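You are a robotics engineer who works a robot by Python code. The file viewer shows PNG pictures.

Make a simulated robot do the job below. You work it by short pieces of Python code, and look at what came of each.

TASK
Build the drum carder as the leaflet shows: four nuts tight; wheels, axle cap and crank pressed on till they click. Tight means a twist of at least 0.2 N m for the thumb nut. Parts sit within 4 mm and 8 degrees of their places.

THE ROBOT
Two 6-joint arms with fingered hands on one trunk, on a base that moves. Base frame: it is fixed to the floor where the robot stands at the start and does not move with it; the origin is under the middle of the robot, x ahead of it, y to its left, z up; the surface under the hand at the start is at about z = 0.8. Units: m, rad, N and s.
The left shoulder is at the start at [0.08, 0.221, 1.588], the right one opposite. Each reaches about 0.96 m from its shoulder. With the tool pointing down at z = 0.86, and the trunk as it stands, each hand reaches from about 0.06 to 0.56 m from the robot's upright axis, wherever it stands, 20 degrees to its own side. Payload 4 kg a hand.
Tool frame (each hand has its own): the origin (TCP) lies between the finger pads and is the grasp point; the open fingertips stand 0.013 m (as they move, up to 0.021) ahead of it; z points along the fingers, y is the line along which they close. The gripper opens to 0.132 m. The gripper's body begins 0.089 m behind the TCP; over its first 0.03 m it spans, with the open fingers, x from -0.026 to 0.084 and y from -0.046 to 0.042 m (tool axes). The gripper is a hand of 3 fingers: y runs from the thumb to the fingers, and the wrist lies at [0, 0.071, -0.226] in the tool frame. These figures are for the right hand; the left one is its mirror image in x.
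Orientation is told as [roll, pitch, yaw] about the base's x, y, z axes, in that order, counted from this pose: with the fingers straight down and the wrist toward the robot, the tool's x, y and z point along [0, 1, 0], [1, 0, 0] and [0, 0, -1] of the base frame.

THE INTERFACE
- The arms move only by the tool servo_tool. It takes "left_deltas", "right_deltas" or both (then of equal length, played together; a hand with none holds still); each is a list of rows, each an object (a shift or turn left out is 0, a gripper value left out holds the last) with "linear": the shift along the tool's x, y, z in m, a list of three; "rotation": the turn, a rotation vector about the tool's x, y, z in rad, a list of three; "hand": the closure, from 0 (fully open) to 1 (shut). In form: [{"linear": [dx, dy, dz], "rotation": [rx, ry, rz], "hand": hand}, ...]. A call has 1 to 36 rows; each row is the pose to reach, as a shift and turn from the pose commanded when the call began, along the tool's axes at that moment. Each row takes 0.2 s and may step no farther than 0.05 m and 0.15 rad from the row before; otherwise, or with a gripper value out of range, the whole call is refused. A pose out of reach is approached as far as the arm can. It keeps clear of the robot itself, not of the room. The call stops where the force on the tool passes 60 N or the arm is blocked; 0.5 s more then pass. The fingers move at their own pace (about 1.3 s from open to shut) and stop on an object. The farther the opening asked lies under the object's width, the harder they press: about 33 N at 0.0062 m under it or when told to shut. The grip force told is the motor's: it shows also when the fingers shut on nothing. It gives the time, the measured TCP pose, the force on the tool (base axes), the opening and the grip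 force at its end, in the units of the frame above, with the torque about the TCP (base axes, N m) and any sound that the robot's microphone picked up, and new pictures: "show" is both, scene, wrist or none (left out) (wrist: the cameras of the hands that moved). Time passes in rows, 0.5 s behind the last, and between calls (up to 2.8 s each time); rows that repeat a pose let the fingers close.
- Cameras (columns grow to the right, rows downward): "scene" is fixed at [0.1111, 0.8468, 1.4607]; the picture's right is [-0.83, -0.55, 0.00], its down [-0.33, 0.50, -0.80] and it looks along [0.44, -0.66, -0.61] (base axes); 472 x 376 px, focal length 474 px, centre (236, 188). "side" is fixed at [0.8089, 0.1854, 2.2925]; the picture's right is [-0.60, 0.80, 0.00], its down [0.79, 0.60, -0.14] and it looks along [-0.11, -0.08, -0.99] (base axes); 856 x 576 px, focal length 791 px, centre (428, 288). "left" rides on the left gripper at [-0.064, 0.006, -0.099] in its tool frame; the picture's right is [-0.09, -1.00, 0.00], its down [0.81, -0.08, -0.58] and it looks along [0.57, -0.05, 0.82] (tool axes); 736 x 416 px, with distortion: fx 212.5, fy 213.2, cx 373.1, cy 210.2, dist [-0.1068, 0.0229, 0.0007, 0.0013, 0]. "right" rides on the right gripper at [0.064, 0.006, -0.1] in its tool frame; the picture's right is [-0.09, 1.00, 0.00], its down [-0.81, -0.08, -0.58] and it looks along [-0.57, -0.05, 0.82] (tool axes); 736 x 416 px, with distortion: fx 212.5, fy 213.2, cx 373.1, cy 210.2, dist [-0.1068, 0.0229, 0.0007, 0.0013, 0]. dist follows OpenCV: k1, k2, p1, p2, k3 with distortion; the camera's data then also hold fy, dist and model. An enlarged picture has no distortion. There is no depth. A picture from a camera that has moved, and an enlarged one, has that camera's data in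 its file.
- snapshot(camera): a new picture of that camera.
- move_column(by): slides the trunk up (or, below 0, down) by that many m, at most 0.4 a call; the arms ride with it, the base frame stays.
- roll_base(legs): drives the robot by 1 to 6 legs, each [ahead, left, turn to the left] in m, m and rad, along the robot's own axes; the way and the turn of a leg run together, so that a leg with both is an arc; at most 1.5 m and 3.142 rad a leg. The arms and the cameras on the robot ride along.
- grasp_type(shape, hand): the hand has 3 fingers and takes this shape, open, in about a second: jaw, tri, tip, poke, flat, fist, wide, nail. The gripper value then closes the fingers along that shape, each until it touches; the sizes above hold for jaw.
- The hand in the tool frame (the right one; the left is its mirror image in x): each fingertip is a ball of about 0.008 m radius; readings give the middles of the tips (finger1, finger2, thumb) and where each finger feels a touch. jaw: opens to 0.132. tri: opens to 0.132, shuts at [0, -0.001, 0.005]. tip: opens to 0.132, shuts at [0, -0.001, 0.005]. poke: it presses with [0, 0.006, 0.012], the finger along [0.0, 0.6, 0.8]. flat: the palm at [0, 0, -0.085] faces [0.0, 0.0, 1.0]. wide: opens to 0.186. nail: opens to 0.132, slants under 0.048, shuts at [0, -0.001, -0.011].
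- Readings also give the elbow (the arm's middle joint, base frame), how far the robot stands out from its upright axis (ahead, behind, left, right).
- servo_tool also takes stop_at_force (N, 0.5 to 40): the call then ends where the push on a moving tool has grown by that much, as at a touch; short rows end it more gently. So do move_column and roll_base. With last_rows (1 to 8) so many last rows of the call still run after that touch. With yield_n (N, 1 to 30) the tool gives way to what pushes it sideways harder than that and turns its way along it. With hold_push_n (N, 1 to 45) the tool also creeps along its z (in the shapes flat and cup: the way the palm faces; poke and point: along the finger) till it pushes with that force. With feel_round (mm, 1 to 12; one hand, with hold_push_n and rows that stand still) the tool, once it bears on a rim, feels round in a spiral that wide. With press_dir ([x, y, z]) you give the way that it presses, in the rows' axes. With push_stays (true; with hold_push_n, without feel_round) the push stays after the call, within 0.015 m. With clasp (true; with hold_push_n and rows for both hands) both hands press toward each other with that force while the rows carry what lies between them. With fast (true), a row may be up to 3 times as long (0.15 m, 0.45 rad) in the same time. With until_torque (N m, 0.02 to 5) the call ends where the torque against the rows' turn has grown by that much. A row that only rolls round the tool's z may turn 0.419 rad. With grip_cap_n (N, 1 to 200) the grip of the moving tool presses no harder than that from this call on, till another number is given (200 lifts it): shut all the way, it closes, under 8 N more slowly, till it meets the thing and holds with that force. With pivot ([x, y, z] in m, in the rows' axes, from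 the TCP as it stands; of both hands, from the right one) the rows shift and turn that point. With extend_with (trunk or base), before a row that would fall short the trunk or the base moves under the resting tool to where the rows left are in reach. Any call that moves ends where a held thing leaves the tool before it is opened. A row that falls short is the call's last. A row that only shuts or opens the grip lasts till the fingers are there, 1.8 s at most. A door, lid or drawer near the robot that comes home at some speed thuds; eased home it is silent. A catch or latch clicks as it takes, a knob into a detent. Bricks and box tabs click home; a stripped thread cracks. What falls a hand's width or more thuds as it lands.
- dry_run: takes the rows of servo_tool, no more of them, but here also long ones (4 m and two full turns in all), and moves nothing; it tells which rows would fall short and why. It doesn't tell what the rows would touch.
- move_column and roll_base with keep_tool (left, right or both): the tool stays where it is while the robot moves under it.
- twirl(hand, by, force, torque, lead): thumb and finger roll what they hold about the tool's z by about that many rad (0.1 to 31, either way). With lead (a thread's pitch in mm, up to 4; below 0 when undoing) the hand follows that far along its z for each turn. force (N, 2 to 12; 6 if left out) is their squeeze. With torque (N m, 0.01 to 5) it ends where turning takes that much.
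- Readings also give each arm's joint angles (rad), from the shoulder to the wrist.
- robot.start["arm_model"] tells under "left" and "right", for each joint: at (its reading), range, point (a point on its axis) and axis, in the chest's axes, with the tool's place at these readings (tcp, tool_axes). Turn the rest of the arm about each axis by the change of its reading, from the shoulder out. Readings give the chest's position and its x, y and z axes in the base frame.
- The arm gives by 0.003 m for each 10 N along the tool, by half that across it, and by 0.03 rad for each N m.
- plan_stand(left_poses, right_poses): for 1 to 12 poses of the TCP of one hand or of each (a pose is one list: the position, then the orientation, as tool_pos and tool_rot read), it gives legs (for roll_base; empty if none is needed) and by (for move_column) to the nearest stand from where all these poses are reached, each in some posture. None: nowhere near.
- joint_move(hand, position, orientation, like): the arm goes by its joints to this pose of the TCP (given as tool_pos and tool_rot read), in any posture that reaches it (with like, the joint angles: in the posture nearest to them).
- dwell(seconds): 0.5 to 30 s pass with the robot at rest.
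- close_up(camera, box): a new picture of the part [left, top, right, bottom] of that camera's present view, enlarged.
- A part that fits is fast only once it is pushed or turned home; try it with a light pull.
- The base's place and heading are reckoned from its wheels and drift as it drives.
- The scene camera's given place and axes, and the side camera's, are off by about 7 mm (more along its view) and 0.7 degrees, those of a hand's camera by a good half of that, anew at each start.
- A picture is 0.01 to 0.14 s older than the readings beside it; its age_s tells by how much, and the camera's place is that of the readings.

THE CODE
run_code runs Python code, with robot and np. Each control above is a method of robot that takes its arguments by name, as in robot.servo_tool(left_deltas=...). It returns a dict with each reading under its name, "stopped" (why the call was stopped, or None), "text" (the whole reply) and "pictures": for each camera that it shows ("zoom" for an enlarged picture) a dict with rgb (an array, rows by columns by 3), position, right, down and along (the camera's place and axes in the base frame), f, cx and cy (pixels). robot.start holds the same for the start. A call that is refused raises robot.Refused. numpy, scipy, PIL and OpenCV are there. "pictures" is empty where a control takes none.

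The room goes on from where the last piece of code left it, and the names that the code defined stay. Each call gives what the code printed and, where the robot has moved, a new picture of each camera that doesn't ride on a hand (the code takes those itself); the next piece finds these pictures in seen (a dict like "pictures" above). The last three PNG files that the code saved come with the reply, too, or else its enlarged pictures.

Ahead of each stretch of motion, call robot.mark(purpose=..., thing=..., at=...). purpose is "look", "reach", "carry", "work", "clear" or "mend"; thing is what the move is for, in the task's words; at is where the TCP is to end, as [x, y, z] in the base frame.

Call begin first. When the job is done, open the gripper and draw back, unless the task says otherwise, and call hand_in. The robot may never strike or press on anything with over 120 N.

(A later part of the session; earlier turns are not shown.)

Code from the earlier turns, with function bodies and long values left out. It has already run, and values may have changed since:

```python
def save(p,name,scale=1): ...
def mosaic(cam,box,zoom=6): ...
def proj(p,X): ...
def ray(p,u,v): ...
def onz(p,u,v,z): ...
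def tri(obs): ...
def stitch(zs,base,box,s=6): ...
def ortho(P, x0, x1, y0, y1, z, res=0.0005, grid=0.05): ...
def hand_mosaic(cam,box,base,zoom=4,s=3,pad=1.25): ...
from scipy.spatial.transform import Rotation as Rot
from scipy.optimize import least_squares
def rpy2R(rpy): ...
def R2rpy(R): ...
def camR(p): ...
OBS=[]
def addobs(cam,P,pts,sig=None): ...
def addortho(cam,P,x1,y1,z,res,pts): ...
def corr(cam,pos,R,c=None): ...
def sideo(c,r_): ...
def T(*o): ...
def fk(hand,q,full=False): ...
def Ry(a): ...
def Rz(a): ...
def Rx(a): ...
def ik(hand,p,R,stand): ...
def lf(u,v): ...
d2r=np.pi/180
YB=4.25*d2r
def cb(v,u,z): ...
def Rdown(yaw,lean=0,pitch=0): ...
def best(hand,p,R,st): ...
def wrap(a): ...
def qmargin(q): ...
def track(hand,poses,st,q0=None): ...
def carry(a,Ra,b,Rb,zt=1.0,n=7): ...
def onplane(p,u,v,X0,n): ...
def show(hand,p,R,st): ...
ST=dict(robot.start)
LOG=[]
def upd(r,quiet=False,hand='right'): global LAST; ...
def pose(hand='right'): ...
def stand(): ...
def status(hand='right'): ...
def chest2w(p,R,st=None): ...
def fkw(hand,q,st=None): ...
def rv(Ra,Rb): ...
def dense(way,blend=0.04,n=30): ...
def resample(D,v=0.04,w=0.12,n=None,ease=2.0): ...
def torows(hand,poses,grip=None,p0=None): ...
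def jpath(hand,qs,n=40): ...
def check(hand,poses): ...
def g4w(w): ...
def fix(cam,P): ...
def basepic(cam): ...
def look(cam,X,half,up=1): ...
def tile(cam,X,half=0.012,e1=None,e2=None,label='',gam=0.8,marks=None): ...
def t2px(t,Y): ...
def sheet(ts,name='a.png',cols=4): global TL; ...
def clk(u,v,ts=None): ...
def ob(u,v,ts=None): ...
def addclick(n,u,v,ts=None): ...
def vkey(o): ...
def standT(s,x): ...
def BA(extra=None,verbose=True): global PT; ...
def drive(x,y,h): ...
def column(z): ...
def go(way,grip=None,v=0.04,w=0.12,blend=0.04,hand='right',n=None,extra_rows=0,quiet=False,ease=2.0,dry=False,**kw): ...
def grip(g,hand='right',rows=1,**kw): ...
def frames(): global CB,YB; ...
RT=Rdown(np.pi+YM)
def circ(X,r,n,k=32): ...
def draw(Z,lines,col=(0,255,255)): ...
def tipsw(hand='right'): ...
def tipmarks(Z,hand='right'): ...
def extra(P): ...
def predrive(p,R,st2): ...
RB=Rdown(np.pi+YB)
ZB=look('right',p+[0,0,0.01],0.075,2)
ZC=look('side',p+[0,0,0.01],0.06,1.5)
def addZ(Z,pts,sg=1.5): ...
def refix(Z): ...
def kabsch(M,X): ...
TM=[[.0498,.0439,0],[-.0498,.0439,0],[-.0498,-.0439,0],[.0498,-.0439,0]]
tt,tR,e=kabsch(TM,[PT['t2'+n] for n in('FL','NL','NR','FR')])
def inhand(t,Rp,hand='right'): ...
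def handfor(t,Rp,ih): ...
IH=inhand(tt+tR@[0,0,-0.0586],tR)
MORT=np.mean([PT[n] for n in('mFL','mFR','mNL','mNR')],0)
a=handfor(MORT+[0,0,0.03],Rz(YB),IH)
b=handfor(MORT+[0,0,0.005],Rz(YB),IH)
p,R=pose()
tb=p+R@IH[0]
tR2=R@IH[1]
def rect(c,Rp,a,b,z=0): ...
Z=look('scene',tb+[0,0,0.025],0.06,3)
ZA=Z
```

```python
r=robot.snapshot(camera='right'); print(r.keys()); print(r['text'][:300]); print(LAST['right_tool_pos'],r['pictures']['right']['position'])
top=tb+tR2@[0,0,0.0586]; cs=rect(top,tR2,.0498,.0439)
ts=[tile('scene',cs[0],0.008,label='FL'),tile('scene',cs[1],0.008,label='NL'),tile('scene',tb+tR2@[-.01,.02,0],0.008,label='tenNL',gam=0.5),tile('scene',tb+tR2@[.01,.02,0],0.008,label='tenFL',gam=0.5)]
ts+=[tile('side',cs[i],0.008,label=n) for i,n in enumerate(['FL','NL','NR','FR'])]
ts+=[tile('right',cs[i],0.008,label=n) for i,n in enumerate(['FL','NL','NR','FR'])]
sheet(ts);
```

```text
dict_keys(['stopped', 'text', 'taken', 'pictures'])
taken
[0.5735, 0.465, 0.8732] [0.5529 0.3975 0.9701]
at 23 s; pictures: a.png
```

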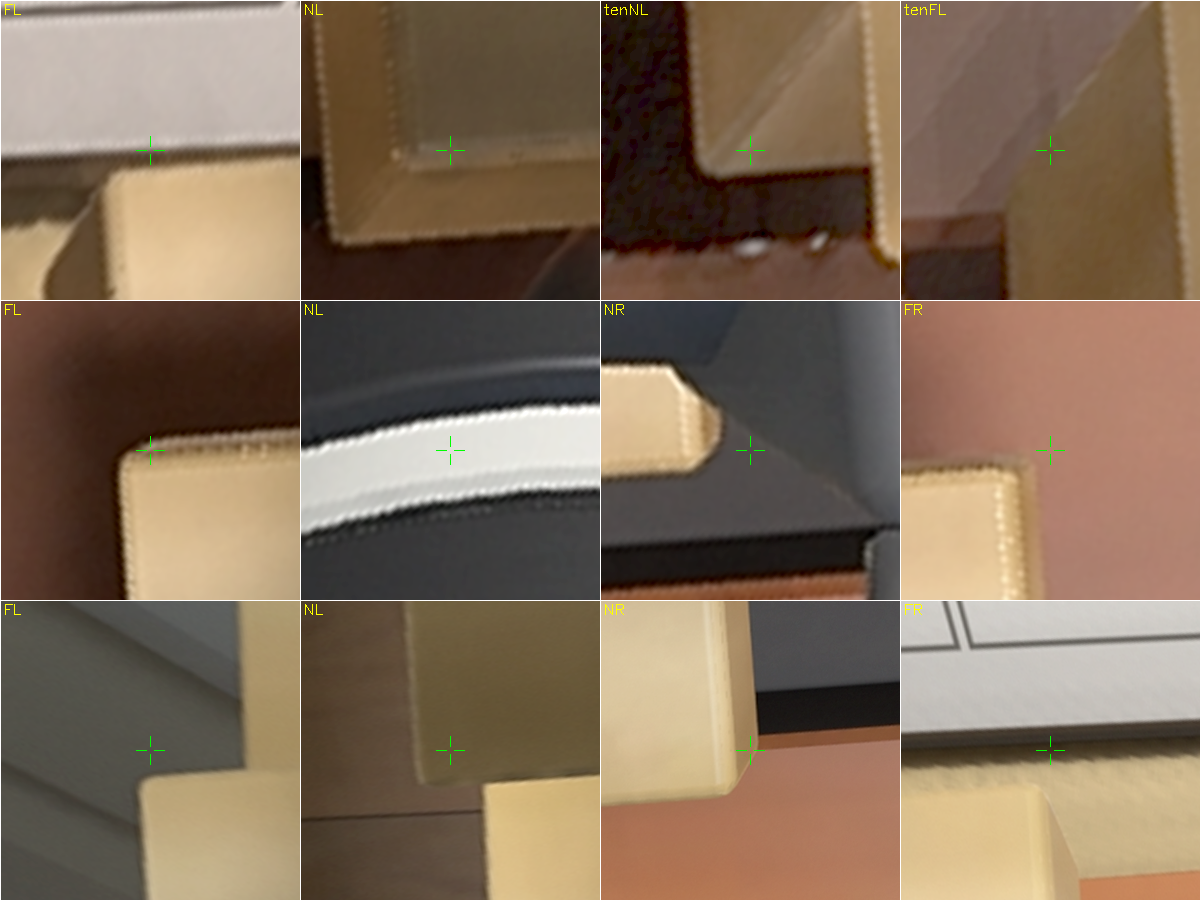

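```python
robot.mark(purpose='carry',thing='feed tray',at=[0.5685,0.4715,0.855])
p,R=pose(); c=np.array([-0.0004,0.0017,0]); R2=Rz(-0.3*d2r)@R
poses=[(p+c+[0,0,-dz],R2) for dz in(0.002,0.004,0.007,0.011,0.015,0.018,0.020,0.022)]
r=upd(robot.servo_tool(right_deltas=torows('right',poses),stop_at_force=6))
print(pose()[0]-p)
save(look('scene',tb+[0,0,0.02],0.07,2),'a.png')
```

```text
t 25.0 stopped None | pos [0.5673 0.4717 0.8541] rpy [  -0.4    10.03 -176.17] F [0.7, -3.0, 5.1] T [0.05, -0.03, 0.02] w 0.081 gf 20.6 q [-0.812, 0.517, 0.0, 1.082, -0.808, -1.229, -1.904]
   > right_touch: [[0.0117, 0.0524, -0.0191], [-0.0122, 0.0521, -0.0186], [-0.0003, -0.047, -0.0052]]
   > right joints allow a turn about the tool's z of: [1.222, -0.873]
[-0.00162055  0.00198338 -0.0191    ]
at 25 s; pictures: scene, side, a.png
```

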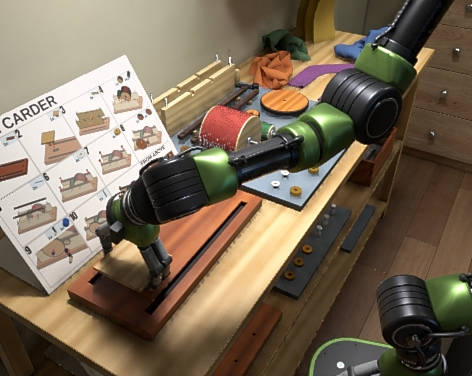

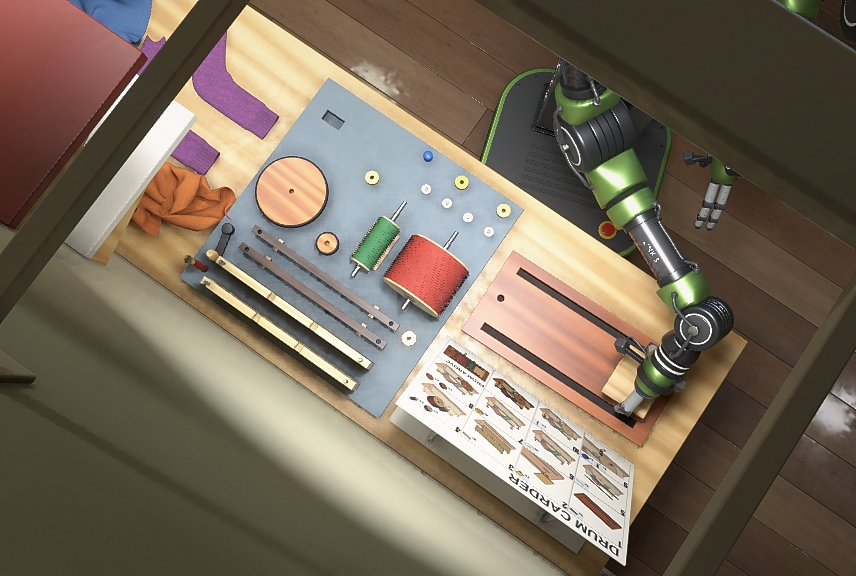

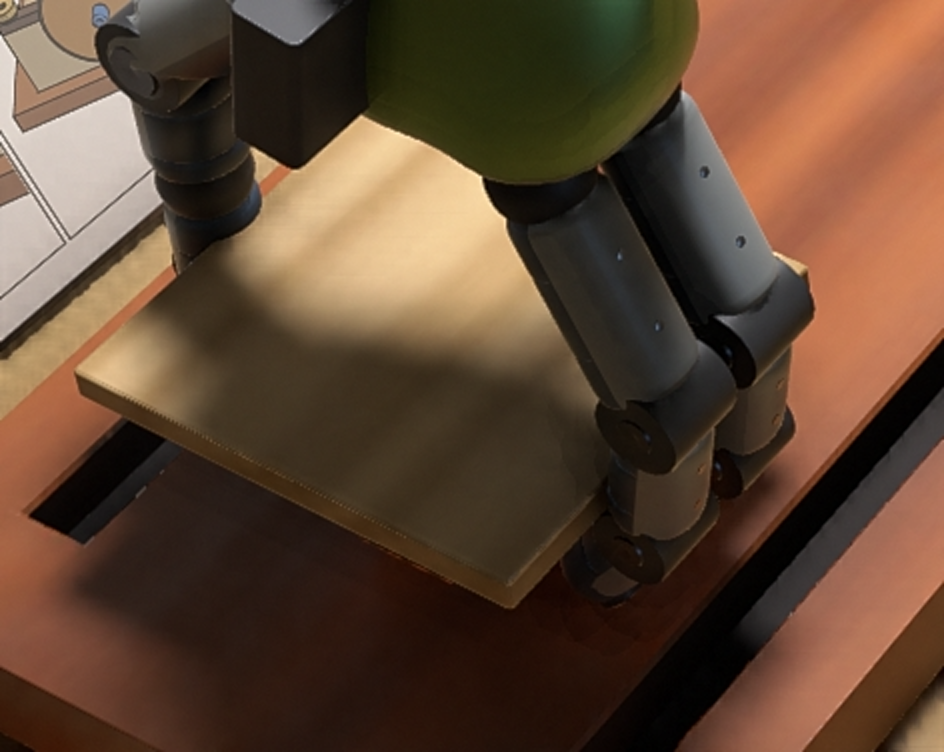

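```python
p,R=pose()
robot.mark(purpose='clear',thing='feed tray',at=[0.60,0.33,1.0])
grip(0.05)
go([(p-R[:,2]*0.05,R),([0.60,0.33,1.0],RB)],blend=0.04)
WN=(PT['studNL']+PT['studNR'])/2; WF=(PT['studFL']+PT['studFR'])/2; print(WN,WF,[np.degrees(np.arctan2(*(PT[a]-PT[b])[[0,1]]*[-1,1])) for a,b in[('studNL','studNR'),('studFL','studFR')]])
SN=np.mean([PT['sN_'+n] for n in('RF','RN','LF','LN')],0); SF=np.mean([PT['sF_'+n] for n in('RF','RN','LF','LN')],0); print(SN,SF)
for st in [(0.105,-0.08,20*d2r,1.40),(0.105,-0.10,20*d2r,1.35),(0.10,-0.10,30*d2r,1.40),(0.10,-0.13,30*d2r,1.35),(0.10,-0.13,35*d2r,1.40),(0.10,-0.15,40*d2r,1.35)]:
    print(np.round(st,2))
    for n,X,Rr in[('wN',[*WN[:2],0.892],RT),('wNup',[*WN[:2],1.03],RT),('wF',[*WF[:2],0.892],RT),('sN',[*SN[:2],0.90],RB),('sF',[*SF[:2],0.90],RB),('rN',[.755,-.09,.838],RT),('rF',[.795,-.09,.838],RT)]:
        q,m,d=best('right',X,Rr,st); print('  %s m%.2f d%.3f'%(n,m,d),end='')
    print()
top=[tt*0+MORT+Rz(YB)@[a*.0498,b*.0439,0.0456] for a,b in[(1,1),(-1,1),(-1,-1),(1,-1)]]
sheet([tile(c,X,0.008,label=c) for c in('scene','side') for X in top]);
```

```text
t 27.3 stopped None | pos [0.5675 0.4745 0.8563] rpy [  -0.34    9.91 -176.05] F [0.8, 0.7, 0.3] T [0.02, 0.01, -0.01] w 0.1263 gf 0.0 q [-0.812, 0.518, 0.0, 1.084, -0.806, -1.232, -1.906]
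   > right joints allow a turn about the tool's z of: [1.222, -0.873]
   tips [[0.0125, 0.0711, 0.0051], [-0.0113, 0.0699, 0.0066], [-0.0005, -0.0734, 0.0037]]
  IK: lim margin 0.36, maxstep 0.16, end q [-0.56  0.37  0.    1.79 -0.5  -1.65 -2.47] min|q6| 1.25
t 29.5 stopped None | pos [0.5986 0.3276 0.9947] rpy [  -0.23    0.23 -175.94] F [0.3, -0.6, 0.1] T [0.0, -0.02, 0.0] w 0.1259 gf 0.1 q [-0.557, 0.356, 0.0, 1.805, -0.503, -1.635, -2.468]
   > right joints allow a turn about the tool's z of: [0.698, -0.524]
[ 0.83776066 -0.08687516  0.92756403] [ 0.88262774 -0.08484309  0.92774401] [np.float64(2.619725773186741), np.float64(2.5885335000511405)]
[0.50945429 0.35009515 0.82470972] [0.63303871 0.35892944 0.82454294]
[ 0.1  -0.08  0.35  1.4 ]
  wN m0.16 d0.609  wNup m0.09 d0.559  wF m0.15 d0.648  sN m0.66 d0.690  sF m-1.02 d0.740  rN m0.22 d0.571  rF m0.20 d0.601
[ 0.1  -0.1   0.35  1.35]
  wN m0.17 d0.594  wNup m0.10 d0.554  wF m0.16 d0.634  sN m0.59 d0.689  sF m-1.02 d0.740  rN m0.23 d0.549  rF m0.21 d0.581
[ 0.1  -0.1   0.52  1.4 ]
  wN m0.15 d0.587  wNup m0.08 d0.534  wF m0.14 d0.625  sN m0.60 d0.676  sF m-1.00 d0.723  rN m0.22 d0.550  rF m0.19 d0.580
[ 0.1  -0.13  0.52  1.35]
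  wN m0.18 d0.574  wNup m0.11 d0.533  wF m0.17 d0.613  sN m0.55 d0.685  sF m-1.01 d0.731  rN m0.25 d0.531  rF m0.22 d0.562
[ 0.1  -0.13  0.61  1.4 ]
  wN m0.18 d0.580  wNup m0.11 d0.527  wF m0.17 d0.618  sN m0.61 d0.685  sF m-1.01 d0.730  rN m0.26 d0.545  rF m0.23 d0.575
[ 0.1  -0.15  0.7   1.35]
  wN m0.16 d0.549  wNup m0.09 d0.506  wF m0.15 d0.588  sN m0.48 d0.667  sF m0.52 d0.711  rN m0.24 d0.508  rF m0.21 d0.539
at 29 s; pictures: scene, side, a.png
```

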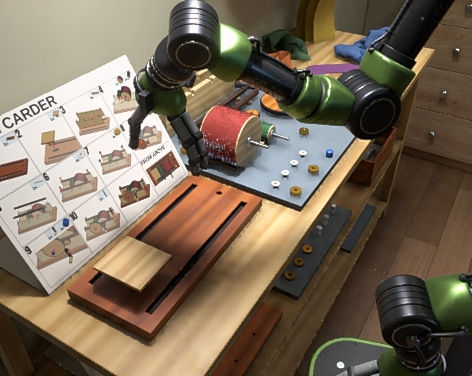

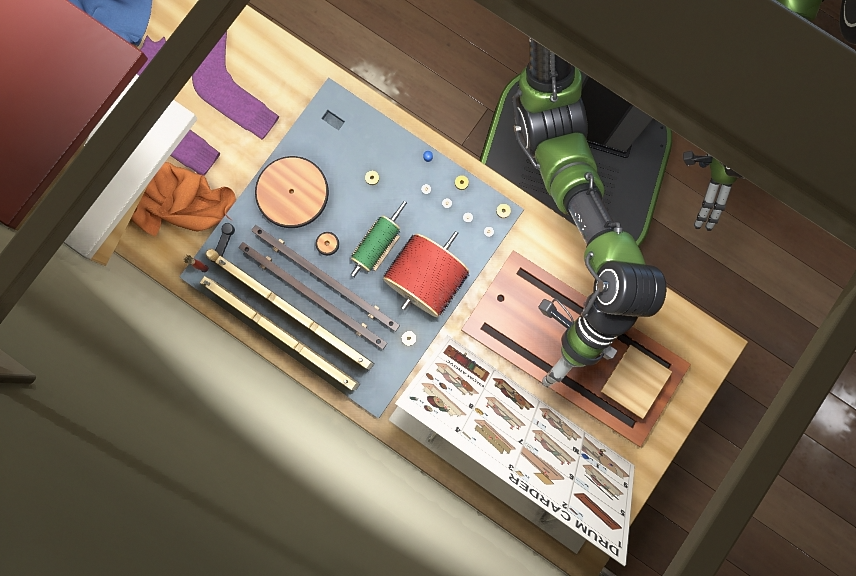

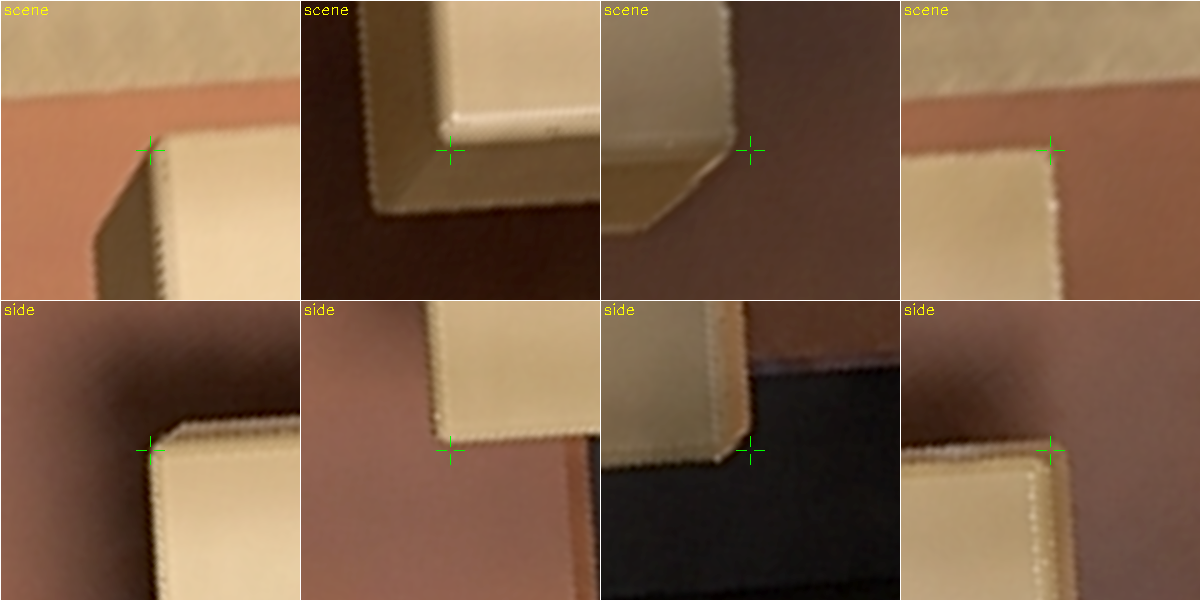

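```python
print(LOG[-1][LOG[-1].find('right_tool_pos'):])
nm=['sN_LN','sF_LF','bNL','bFL','sN_LF','mNR','mFR','sF_LN']
sheet([tile('right',PT[n],0.010,label=n) for n in nm]);
r=robot.snapshot(camera='right'); save(r['pictures']['right'],'b.png',1.3); print(r['pictures']['right']['position'])
for l in LOG[-5:]:
    print([x for x in l.split('\n') if x.startswith(('chest p','robot x','right_tool_pos','right_joint'))])
```

```text
right_tool_pos: [0.6017, 0.3225, 0.9947]
right_tool_rot: [-0.004, 0.004, -3.081]
right_force: [0.3, -0.6, 0.1]
right_torque: [0.0, -0.02, 0.0]
right_grip_width: 0.1259
right_gripper_force: 0.1
right_shape: jaw
right_fingertips: [[0.0112, 0.0708, 0.0065], [-0.0116, 0.0699, 0.0065], [-0.0005, -0.0734, 0.0037]]
right_joint angles: [-0.557, 0.356, 0.0, 1.805, -0.503, -1.635, -2.468]
right_elbow: [0.3451, 0.0749, 1.0613]
right joints allow a turn about the tool's z of: [0.698, -0.524]
trunk travel left (down, up): [-0.653, 0.187]
robot x, y, heading: [0.0898, 0.1245, 0.348]
stands out: [0.634, 0.29, 0.303, 0.319]
chest position: [0.0889, 0.1277, 1.4]
chest axes: [[0.9405, 0.3397, -0.0009], [-0.3397, 0.9405, -0.0006], [0.0006, 0.0009, 1.0]]
[0.6003 0.2565 1.0936]
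['right_tool_pos: [0.5664, 0.4697, 0.9624]', 'right_joint angles: [-0.761, 0.595, 0.0, 1.316, -0.592, -1.525, -2.185]', 'robot x, y, heading: [0.0898, 0.1245, 0.348]', 'chest position: [0.0877, 0.1283, 1.4002]']
['right_tool_pos: [0.5735, 0.465, 0.8732]', 'right_joint angles: [-0.808, 0.501, 0.0, 1.162, -0.787, -1.265, -1.962]', 'robot x, y, heading: [0.0898, 0.1245, 0.348]', 'chest position: [0.0889, 0.1286, 1.3999]']
['right_tool_pos: [0.5719, 0.467, 0.8541]', 'right_joint angles: [-0.812, 0.517, 0.0, 1.082, -0.808, -1.229, -1.904]', 'robot x, y, heading: [0.0898, 0.1244, 0.346]', 'chest position: [0.0881, 0.1273, 1.401]']
['right_tool_pos: [0.5721, 0.4698, 0.8563]', 'right_joint angles: [-0.812, 0.518, 0.0, 1.084, -0.806, -1.232, -1.906]', 'robot x, y, heading: [0.0898, 0.1245, 0.348]', 'chest position: [0.0885, 0.1282, 1.4005]']
['right_tool_pos: [0.6017, 0.3225, 0.9947]', 'right_joint angles: [-0.557, 0.356, 0.0, 1.805, -0.503, -1.635, -2.468]', 'robot x, y, heading: [0.0898, 0.1245, 0.348]', 'chest position: [0.0889, 0.1277, 1.4]']
at 29 s; pictures: a.png, b.png
```

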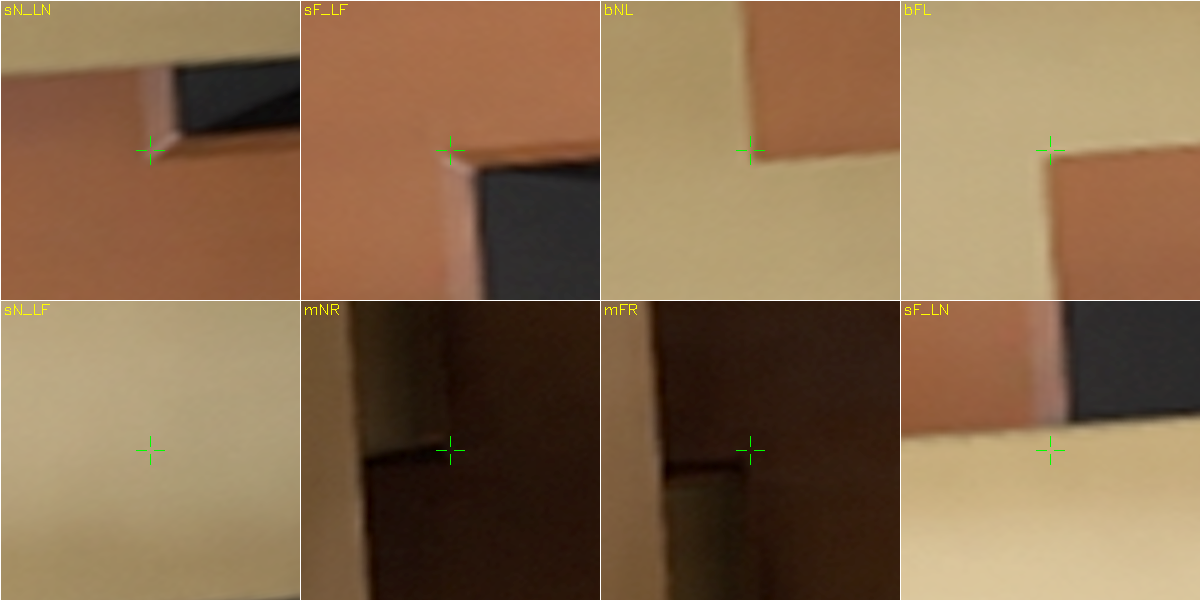

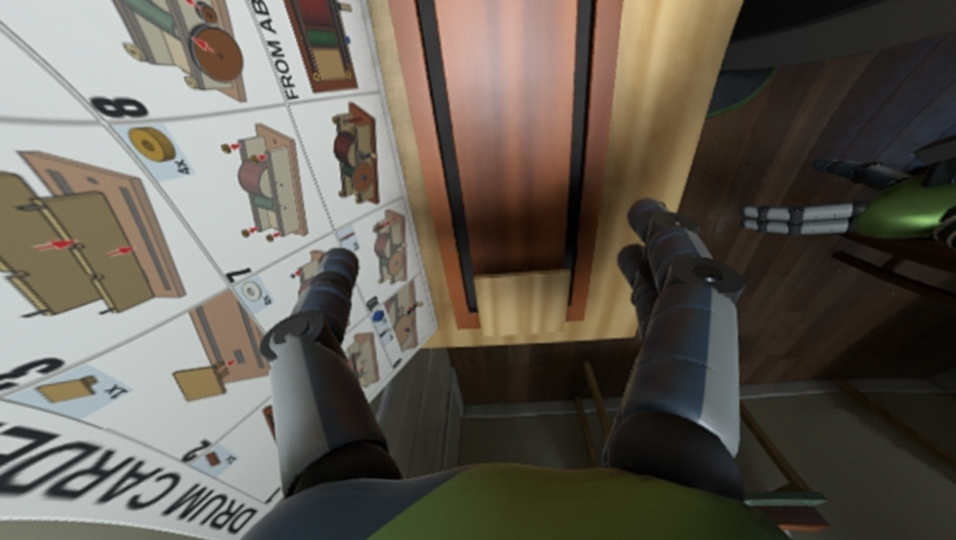

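```python
for n,u,v in[('sN_LN',146,157),('sF_LF',441,156),('bNL',755,160),('bFL',1043,157)]: addclick(n,u,v)
BA(extra,False); frames()
YM=2.62*d2r; RT=Rdown(np.pi+YM)
robot.mark(purpose='reach',thing='side wall',at=[*WN[:2],0.893])
drive(0.10,-0.08,stand()[2])
go([([0.72,-0.03,1.0],RT),([*WN[:2],0.975],RT),([*WN[:2],0.925],RT)],grip=lambda i,n:min(0.80,0.05+0.75*(i+1)/7),blend=[0.08,0.03])
print(ST['right_fingertips'])
r=robot.snapshot(camera='right'); save(r['pictures']['right'],'b.png',1.3)
nm=['studNL','studFL','nutA','railN_L','railF_L','axS','axB','smallw']
sheet([tile('right',PT[n],0.012,label=n) for n in nm]);
p,R=pose(); save(look('scene',p+[0,0,0.01],0.06,2),'c.png')
```

```text
base [0.5715 0.3545 0.8246] 4.172889311760887
t 31.3 stopped None | pos [0.6135 0.1245 0.9943] rpy [-6.0000e-02  1.7000e-01 -1.7615e+02] F [-0.5, 0.6, -0.4] T [-0.03, -0.02, -0.01] w 0.1259 gf 0.1 q [-0.557, 0.358, 0.0, 1.801, -0.503, -1.634, -2.466]
stand [ 0.1001 -0.0795  0.3496  1.4003]
  IK: lim margin 0.12, maxstep 0.12, end q [ 0.03  0.47  0.    1.39 -0.19 -1.2  -2.86] min|q6| 1.20
t 34.9 stopped None | pos [ 0.8368 -0.0885  0.9256] rpy [-2.9000e-01  6.0000e-02 -1.7718e+02] F [0.1, 0.1, -0.1] T [0.0, -0.01, 0.03] w 0.0265 gf 0.0 q [0.044, 0.468, 0.0, 1.417, -0.175, -1.206, -2.876]
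   > right joints allow a turn about the tool's z of: [1.92, 0.0]
[[0.0125, 0.0209, 0.0052], [-0.0121, 0.0213, 0.005], [0.0003, -0.023, 0.0039]]
at 35 s; pictures: scene, side, b.png, a.png, c.png
```

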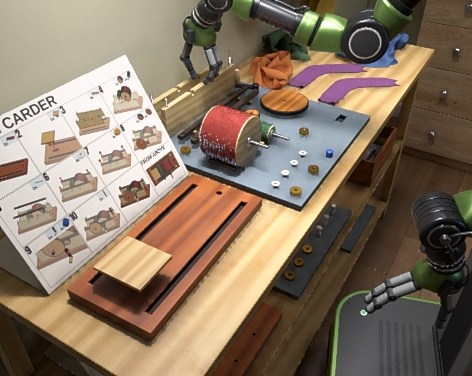

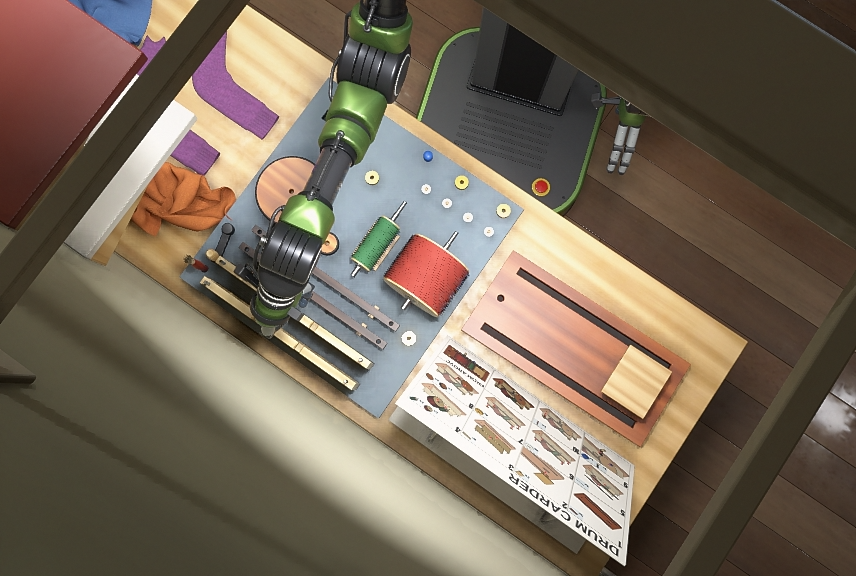

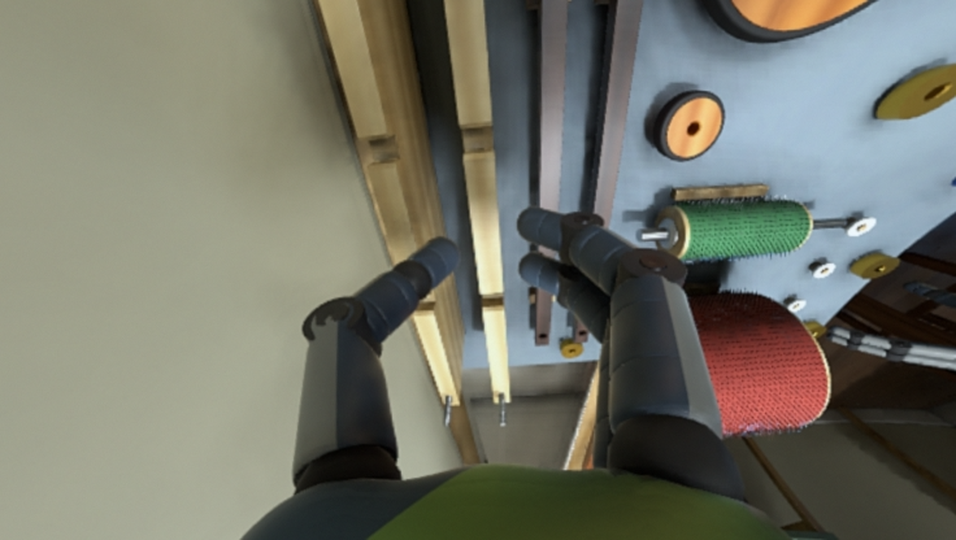

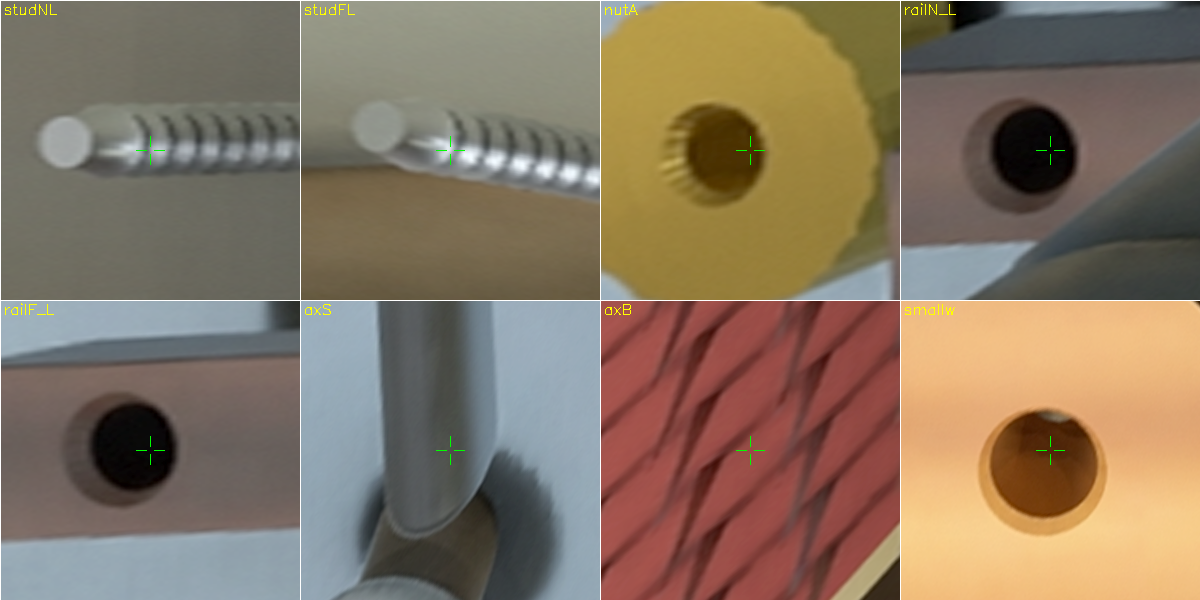

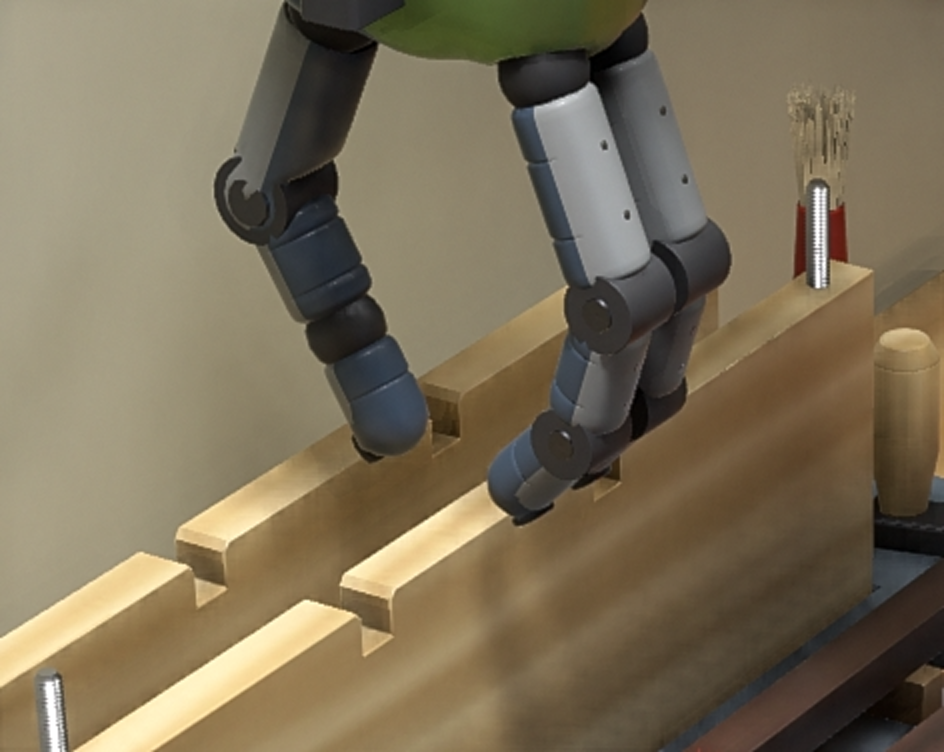

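```python
for n,u,v in[('nutA',712,155),('railN_L',1020,156),('railF_L',120,449),('smallw',1043,471),('studNL',65,142),('studFL',379,126)]: addclick(n,u,v)
BA(extra); frames()
WN=(PT['studNL']+PT['studNR'])/2; WF=(PT['studFL']+PT['studFR'])/2; print(WN,WF); status()
go([([*WN[:2],0.910],RT),([*WN[:2],0.896],RT)],grip=g4w(0.022),v=0.012)
p,R=pose(); save(look('right',p+[0,0,0.0],0.05,1.5),'b.png')
```

```text
scene [ 2.6  1.   4.1 -4.5  1.8 -3.9] +- [2.8 1.5 2.9 1.1 2.  1.9]
side [ 2.5  1.9  5.5 -4.9  0.4 -8.3] +- [3.1 2.5 3.2 1.7 2.  2.4]
left [ 0.8 -3.7 -5.2 -3.6 -0.9  7.6] +- [1.4 1.5 0.9 2.4 3.  2.9]
right [-1.8  2.6 -4.5  0.5 -1.5  2.5] +- [0.8 0.8 0.9 1.5 1.9 2.3]
views [[0.0, 0.1, -0.2, -0.2, -0.1, -0.1], [-0.0, 0.1, -0.0, -0.3, -0.0, 0.1], [-0.0, 0.1, -0.2, 0.0, 0.0, 0.9], [0.0, -0.3, 0.5, 1.0, -0.4, -0.3]]
stand 3 [-0.7 -2.2 11.6] +- [1.4 3.  4.1]
rms 0.55 worst [('scene', 'studNL', np.float64(1.8)), ('scene', 'sN_RF', np.float64(1.7)), ('right', 'hub', np.float64(1.5)), ('side', 'sF_LN', np.float64(1.3))]
shift base [ 0.1 -0.7  0.2] mat [-0.2  0.1  0.4]
base [0.5716 0.3534 0.8247] 4.149757877106498
[ 0.83712225 -0.08705969  0.9284371 ] [ 0.88193199 -0.08517003  0.92841019]
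t 34.9 stopped None | pos [ 0.8362 -0.0887  0.9256] rpy [-2.9000e-01  6.0000e-02 -1.7695e+02] F [0.1, 0.1, -0.1] T [0.0, -0.01, 0.03] w 0.0265 gf 0.0 q [0.044, 0.468, 0.0, 1.417, -0.175, -1.206, -2.876]
   > right joints allow a turn about the tool's z of: [1.92, 0.0]
t 36.2 stopped None | pos [ 0.8378 -0.0867  0.8946] rpy [ 1.1000e-01  2.3000e-01 -1.7747e+02] F [0.7, 0.3, -0.4] T [0.0, -0.03, 0.01] w 0.0217 gf 0.1 q [0.037, 0.457, 0.0, 1.347, -0.199, -1.127, -2.845]
   > right joints allow a turn about the tool's z of: [2.094, 0.0]
at 36 s; pictures: scene, side, b.png
```

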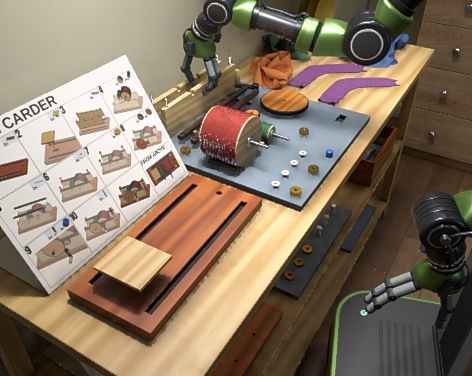

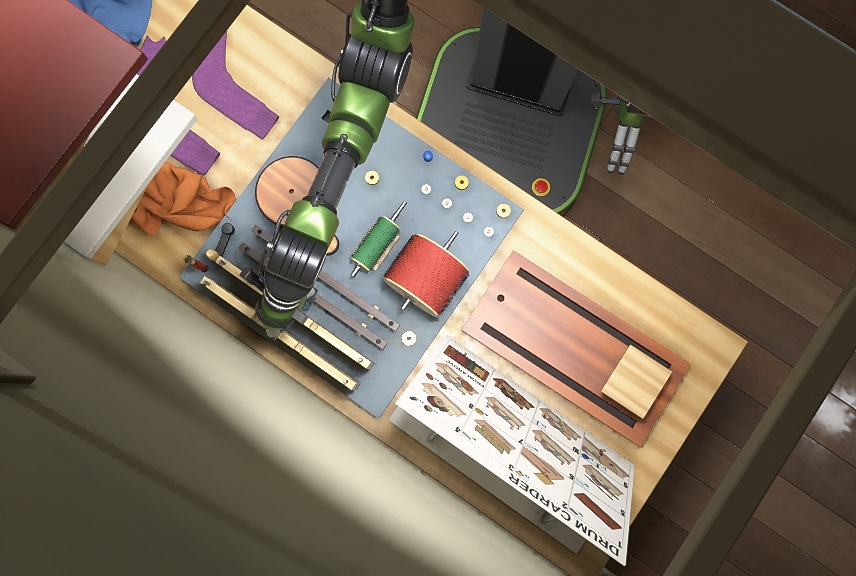

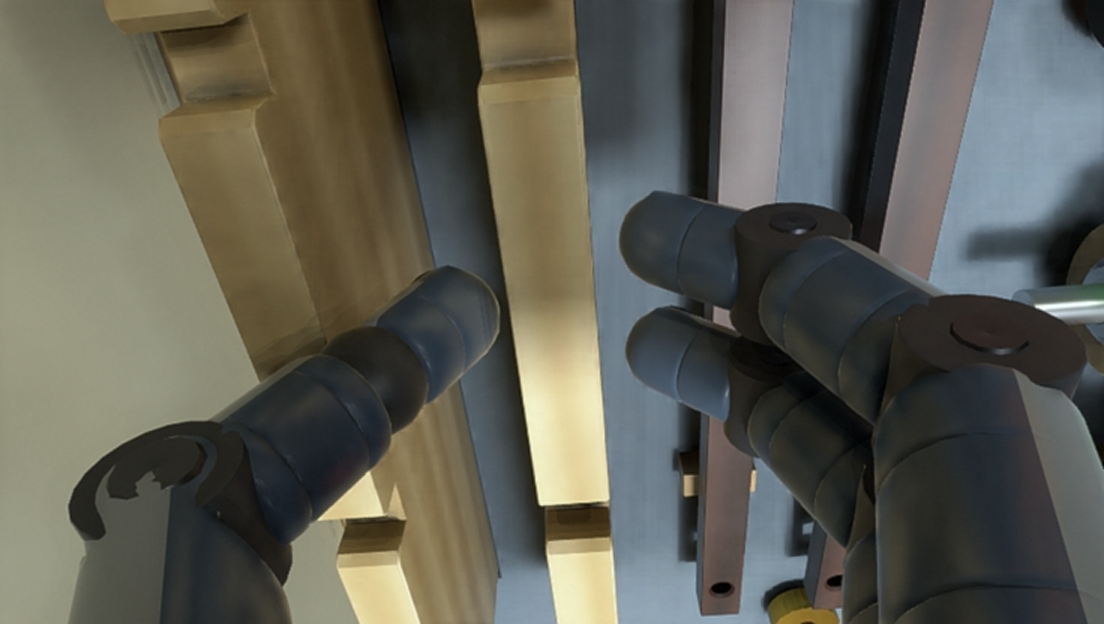

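```python
grip(1.0,grip_cap_n=28)
p,R=pose()
SN=np.mean([PT['sN_'+n] for n in('RF','RN','LF','LN')],0); SF=np.mean([PT['sF_'+n] for n in('RF','RN','LF','LN')],0); RB=Rdown(np.pi+YB)
assert 0.008<ST['right_grip_width']<0.016
robot.mark(purpose='carry',thing='side wall',at=[*SN[:2],0.90])
go([(p+[0,0,0.035],R),([0.80,-0.075,1.02],R),([0.73,-0.03,1.07],R),([0.58,0.18,1.07],RB),([*SN[:2],1.04],RB),([*SN[:2],0.97],RB)],blend=[0.012,0.04,0.05,0.08,0.035],v=0.035,ease=3)
print(ST['right_fingertips'])
```

```text
t 37.5 stopped None | pos [ 0.8359 -0.0866  0.895 ] rpy [ 1.1000e-01  1.7000e-01 -1.7747e+02] F [0.0, 0.1, 0.4] T [0.04, 0.06, -0.01] w 0.0098 gf 28.7 q [0.037, 0.456, 0.0, 1.346, -0.197, -1.127, -2.845]
   > right_touch: [[0.0127, 0.0069, 0.0051], [-0.0129, 0.0068, 0.0053], [0.0002, -0.0075, 0.0025]]
   > right joints allow a turn about the tool's z of: [2.094, 0.0]
   tips [[0.0119, 0.0118, 0.0047], [-0.0127, 0.0119, 0.0047], [0.0002, -0.0124, 0.0028]]
  IK: lim margin 0.13, maxstep 0.14, end q [-0.91  0.78  0.    1.   -0.64 -1.5  -1.99] min|q6| 1.13
t 43.8 stopped None | pos [0.513  0.3499 0.9706] rpy [-1.1000e-01 -4.0000e-01 -1.7626e+02] F [0.8, -0.2, -3.4] T [0.05, -0.01, 0.0] w 0.0086 gf 27.9 q [-0.904, 0.778, 0.0, 1.014, -0.637, -1.51, -2.0]
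   > right_touch: [[0.0112, 0.0072, 0.0048], [-0.0108, 0.0065, 0.0051], [0.0001, -0.0066, 0.0033]]
   > right joints allow a turn about the tool's z of: [0.873, -0.873]
[[0.0123, 0.0128, 0.0055], [-0.0127, 0.0119, 0.0047], [0.0005, -0.0115, 0.0037]]
at 44 s; pictures: scene, side
```

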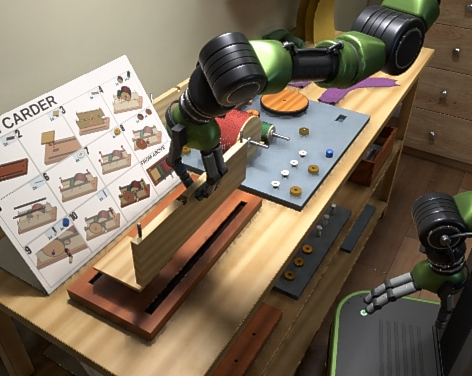

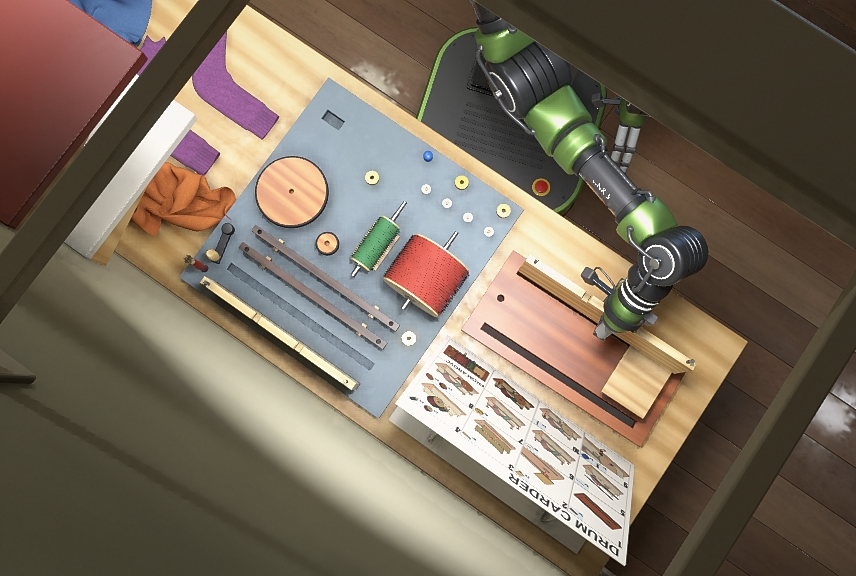

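```python
def modeltiles(t,Rp,spec,half=0.008,name='a.png',gam=0.8):
    ts=[]
    for cam,m in spec:
        x=tile(cam,t+Rp@np.array(m,float),half,e1='v',label=cam[:2]+' '+','.join('%d'%round(1e3*a) for a in m),gam=gam); x['m']=np.array(m,float); ts.append(x)
    return sheet(ts,name)
def fitpose(t,Rp,clicks,ts=None,prior=(0.02,0.1),free=None,more=()):
    O=[]
    for c in clicks:
        tl,Y=clk(c[0],c[1],ts); d=Y-tl['Z']['position']; O.append((tl['Z']['position'],d/np.linalg.norm(d),np.array(c[2]) if len(c)>2 else tl['m']))
    O+=list(more)
    def res(x):
        R=Rot.from_rotvec(x[3:6]).as_matrix()@Rp; o=[]
        for c,d,m in O:
            m=free(m,x[6]) if free else m
            o+=list(np.cross(t+x[:3]+R@m-c,d)/0.0003)
        return np.array(o+list(x[:3]/prior[0])+list(x[3:6]/np.array(prior[1]))+[x[6]/0.01])
    s=least_squares(res,np.zeros(7),x_scale=1e-3); r=res(s.x)[:3*len(O)].reshape(-1,3)
    R=Rot.from_rotvec(s.x[3:6]).as_matrix()@Rp
    print('fit d(mm)',np.round(s.x[:3]*1e3,1),'rot(deg)',np.round(Rot.from_matrix(Rz(YB).T@R).as_euler('xyz',degrees=True),2),'res mm',np.round(np.linalg.norm(r,axis=1)*.3,1),'free',round(s.x[6]*1e3,1))
    return t+s.x[:3],R
p,R=pose(); HW=0.098
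wt=p+[0,0,0.008]; wR=R@Rdown(np.pi).T   # origin: top centre
WSPEC=[('scene',(.007,.165,0)),('scene',(-.007,.165,0)),('scene',(-.007,.165,-HW)),('scene',(.007,.165,-HW)),('scene',(-.007,-.165,-HW)),('scene',(-.007,-.165,0)),('side',(.007,.165,0)),('side',(-.007,.165,0)),('side',(.007,-.165,0)),('side',(-.007,-.165,0)),('side',(.007,-.165,-HW)),('scene',(0,.15,.025))]
modeltiles(wt,wR,WSPEC,0.010);
```

```text
at 44 s; pictures: a.png
```

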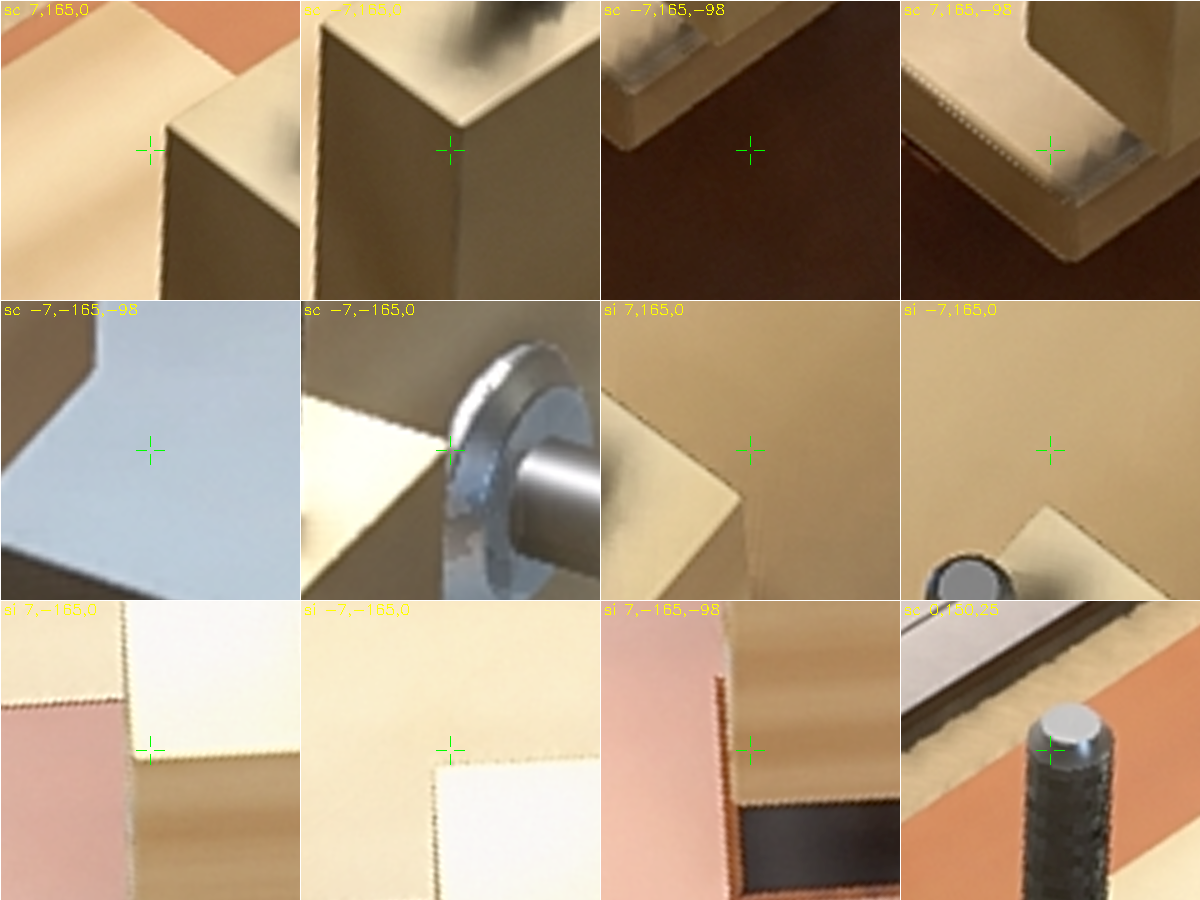

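```python
wt,wR=fitpose(wt,wR,[(167,125),(461,127),(1028,44),(97,366),(448,444),(742,497),(1046,506),(135,758),(435,769),(738,805),(1070,722),(1168,156,(-.007,.165,-HW))],free=lambda m,a:m+[0,0,a if m[2]<-.05 else 0])
print(wt,SN)
```

```text
fit d(mm) [ 1.4 -2.  -0.4] rot(deg) [ 0.24 -1.7  -0.49] res mm [0.6 0.3 0.5 0.4 0.2 0.9 1.2 1.3 1.  0.9 0.7 0.3] free 5.2
[0.51436672 0.34785088 0.97818942] [0.50983881 0.3489878  0.82486533]
at 44 s; pictures: none, as the robot has not moved
```

```python
cl=[(167,125),(461,127),(1028,44),(97,366),(448,444),(742,497),(1046,506),(135,758),(435,769),(738,805),(1070,722),(1168,156,(-.007,.165,-HW))]
for dl in(0,-0.001,-0.002):
    a,b=fitpose(wt,wR,cl,free=lambda m,a:m+[0,np.sign(m[1])*dl if abs(m[1])>.16 else 0,a if m[2]<-.05 else 0])
print([np.linalg.norm(PT[a]-PT[b]) for a,b in[('sN_RF','sN_LF'),('sN_RN','sN_LN'),('sF_RF','sF_LF'),('sF_RN','sF_LN'),('sN_RF','sN_RN'),('sN_LF','sN_LN'),('studNL','studNR'),('studFL','studFR'),('railN_L','railN_R'),('railF_L','railF_R'),('bNL','bNR'),('bNL','bFL')]])
print(T(ob(167,125),ob(742,497)),T(ob(461,127),ob(1046,506)),T(ob(448,444),ob(435,769)))
```

```text
fit d(mm) [-0. -0.  0.] rot(deg) [ 0.24 -1.7  -0.49] res mm [0.6 0.3 0.5 0.4 0.2 0.9 1.2 1.3 1.  0.9 0.7 0.3] free 5.2
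fit d(mm) [0.  0.1 0.3] rot(deg) [ 0.02 -1.89 -0.58] res mm [0.5 0.3 0.4 0.3 0.2 0.2 0.4 0.3 0.4 0.1 1.  0.3] free 4.3
fit d(mm) [0.1 0.2 0.5] rot(deg) [-0.19 -2.09 -0.66] res mm [0.9 0.8 0.8 0.8 0.6 1.2 1.  1.1 1.4 0.6 1.4 0.7] free 3.5
[np.float64(0.3308333916097331), np.float64(0.33081889995180824), np.float64(0.33107382957791354), np.float64(0.33104222430365865), np.float64(0.015831935376295264), np.float64(0.01614698047810937), np.float64(0.29898753059941413), np.float64(0.2988907575055769), np.float64(0.29912766735772), np.float64(0.2992444477905062), np.float64(0.3878951365383666), np.float64(0.17929100332254755)]
(array([0.5109, 0.5122, 0.9784]), array([0.0001, 0.0001])) (array([0.4975, 0.5113, 0.9778]), array([0.0001, 0.0001])) (array([0.5178, 0.1837, 0.9778]), array([0.0002, 0.0002]))
at 44 s; pictures: none, as the robot has not moved
```

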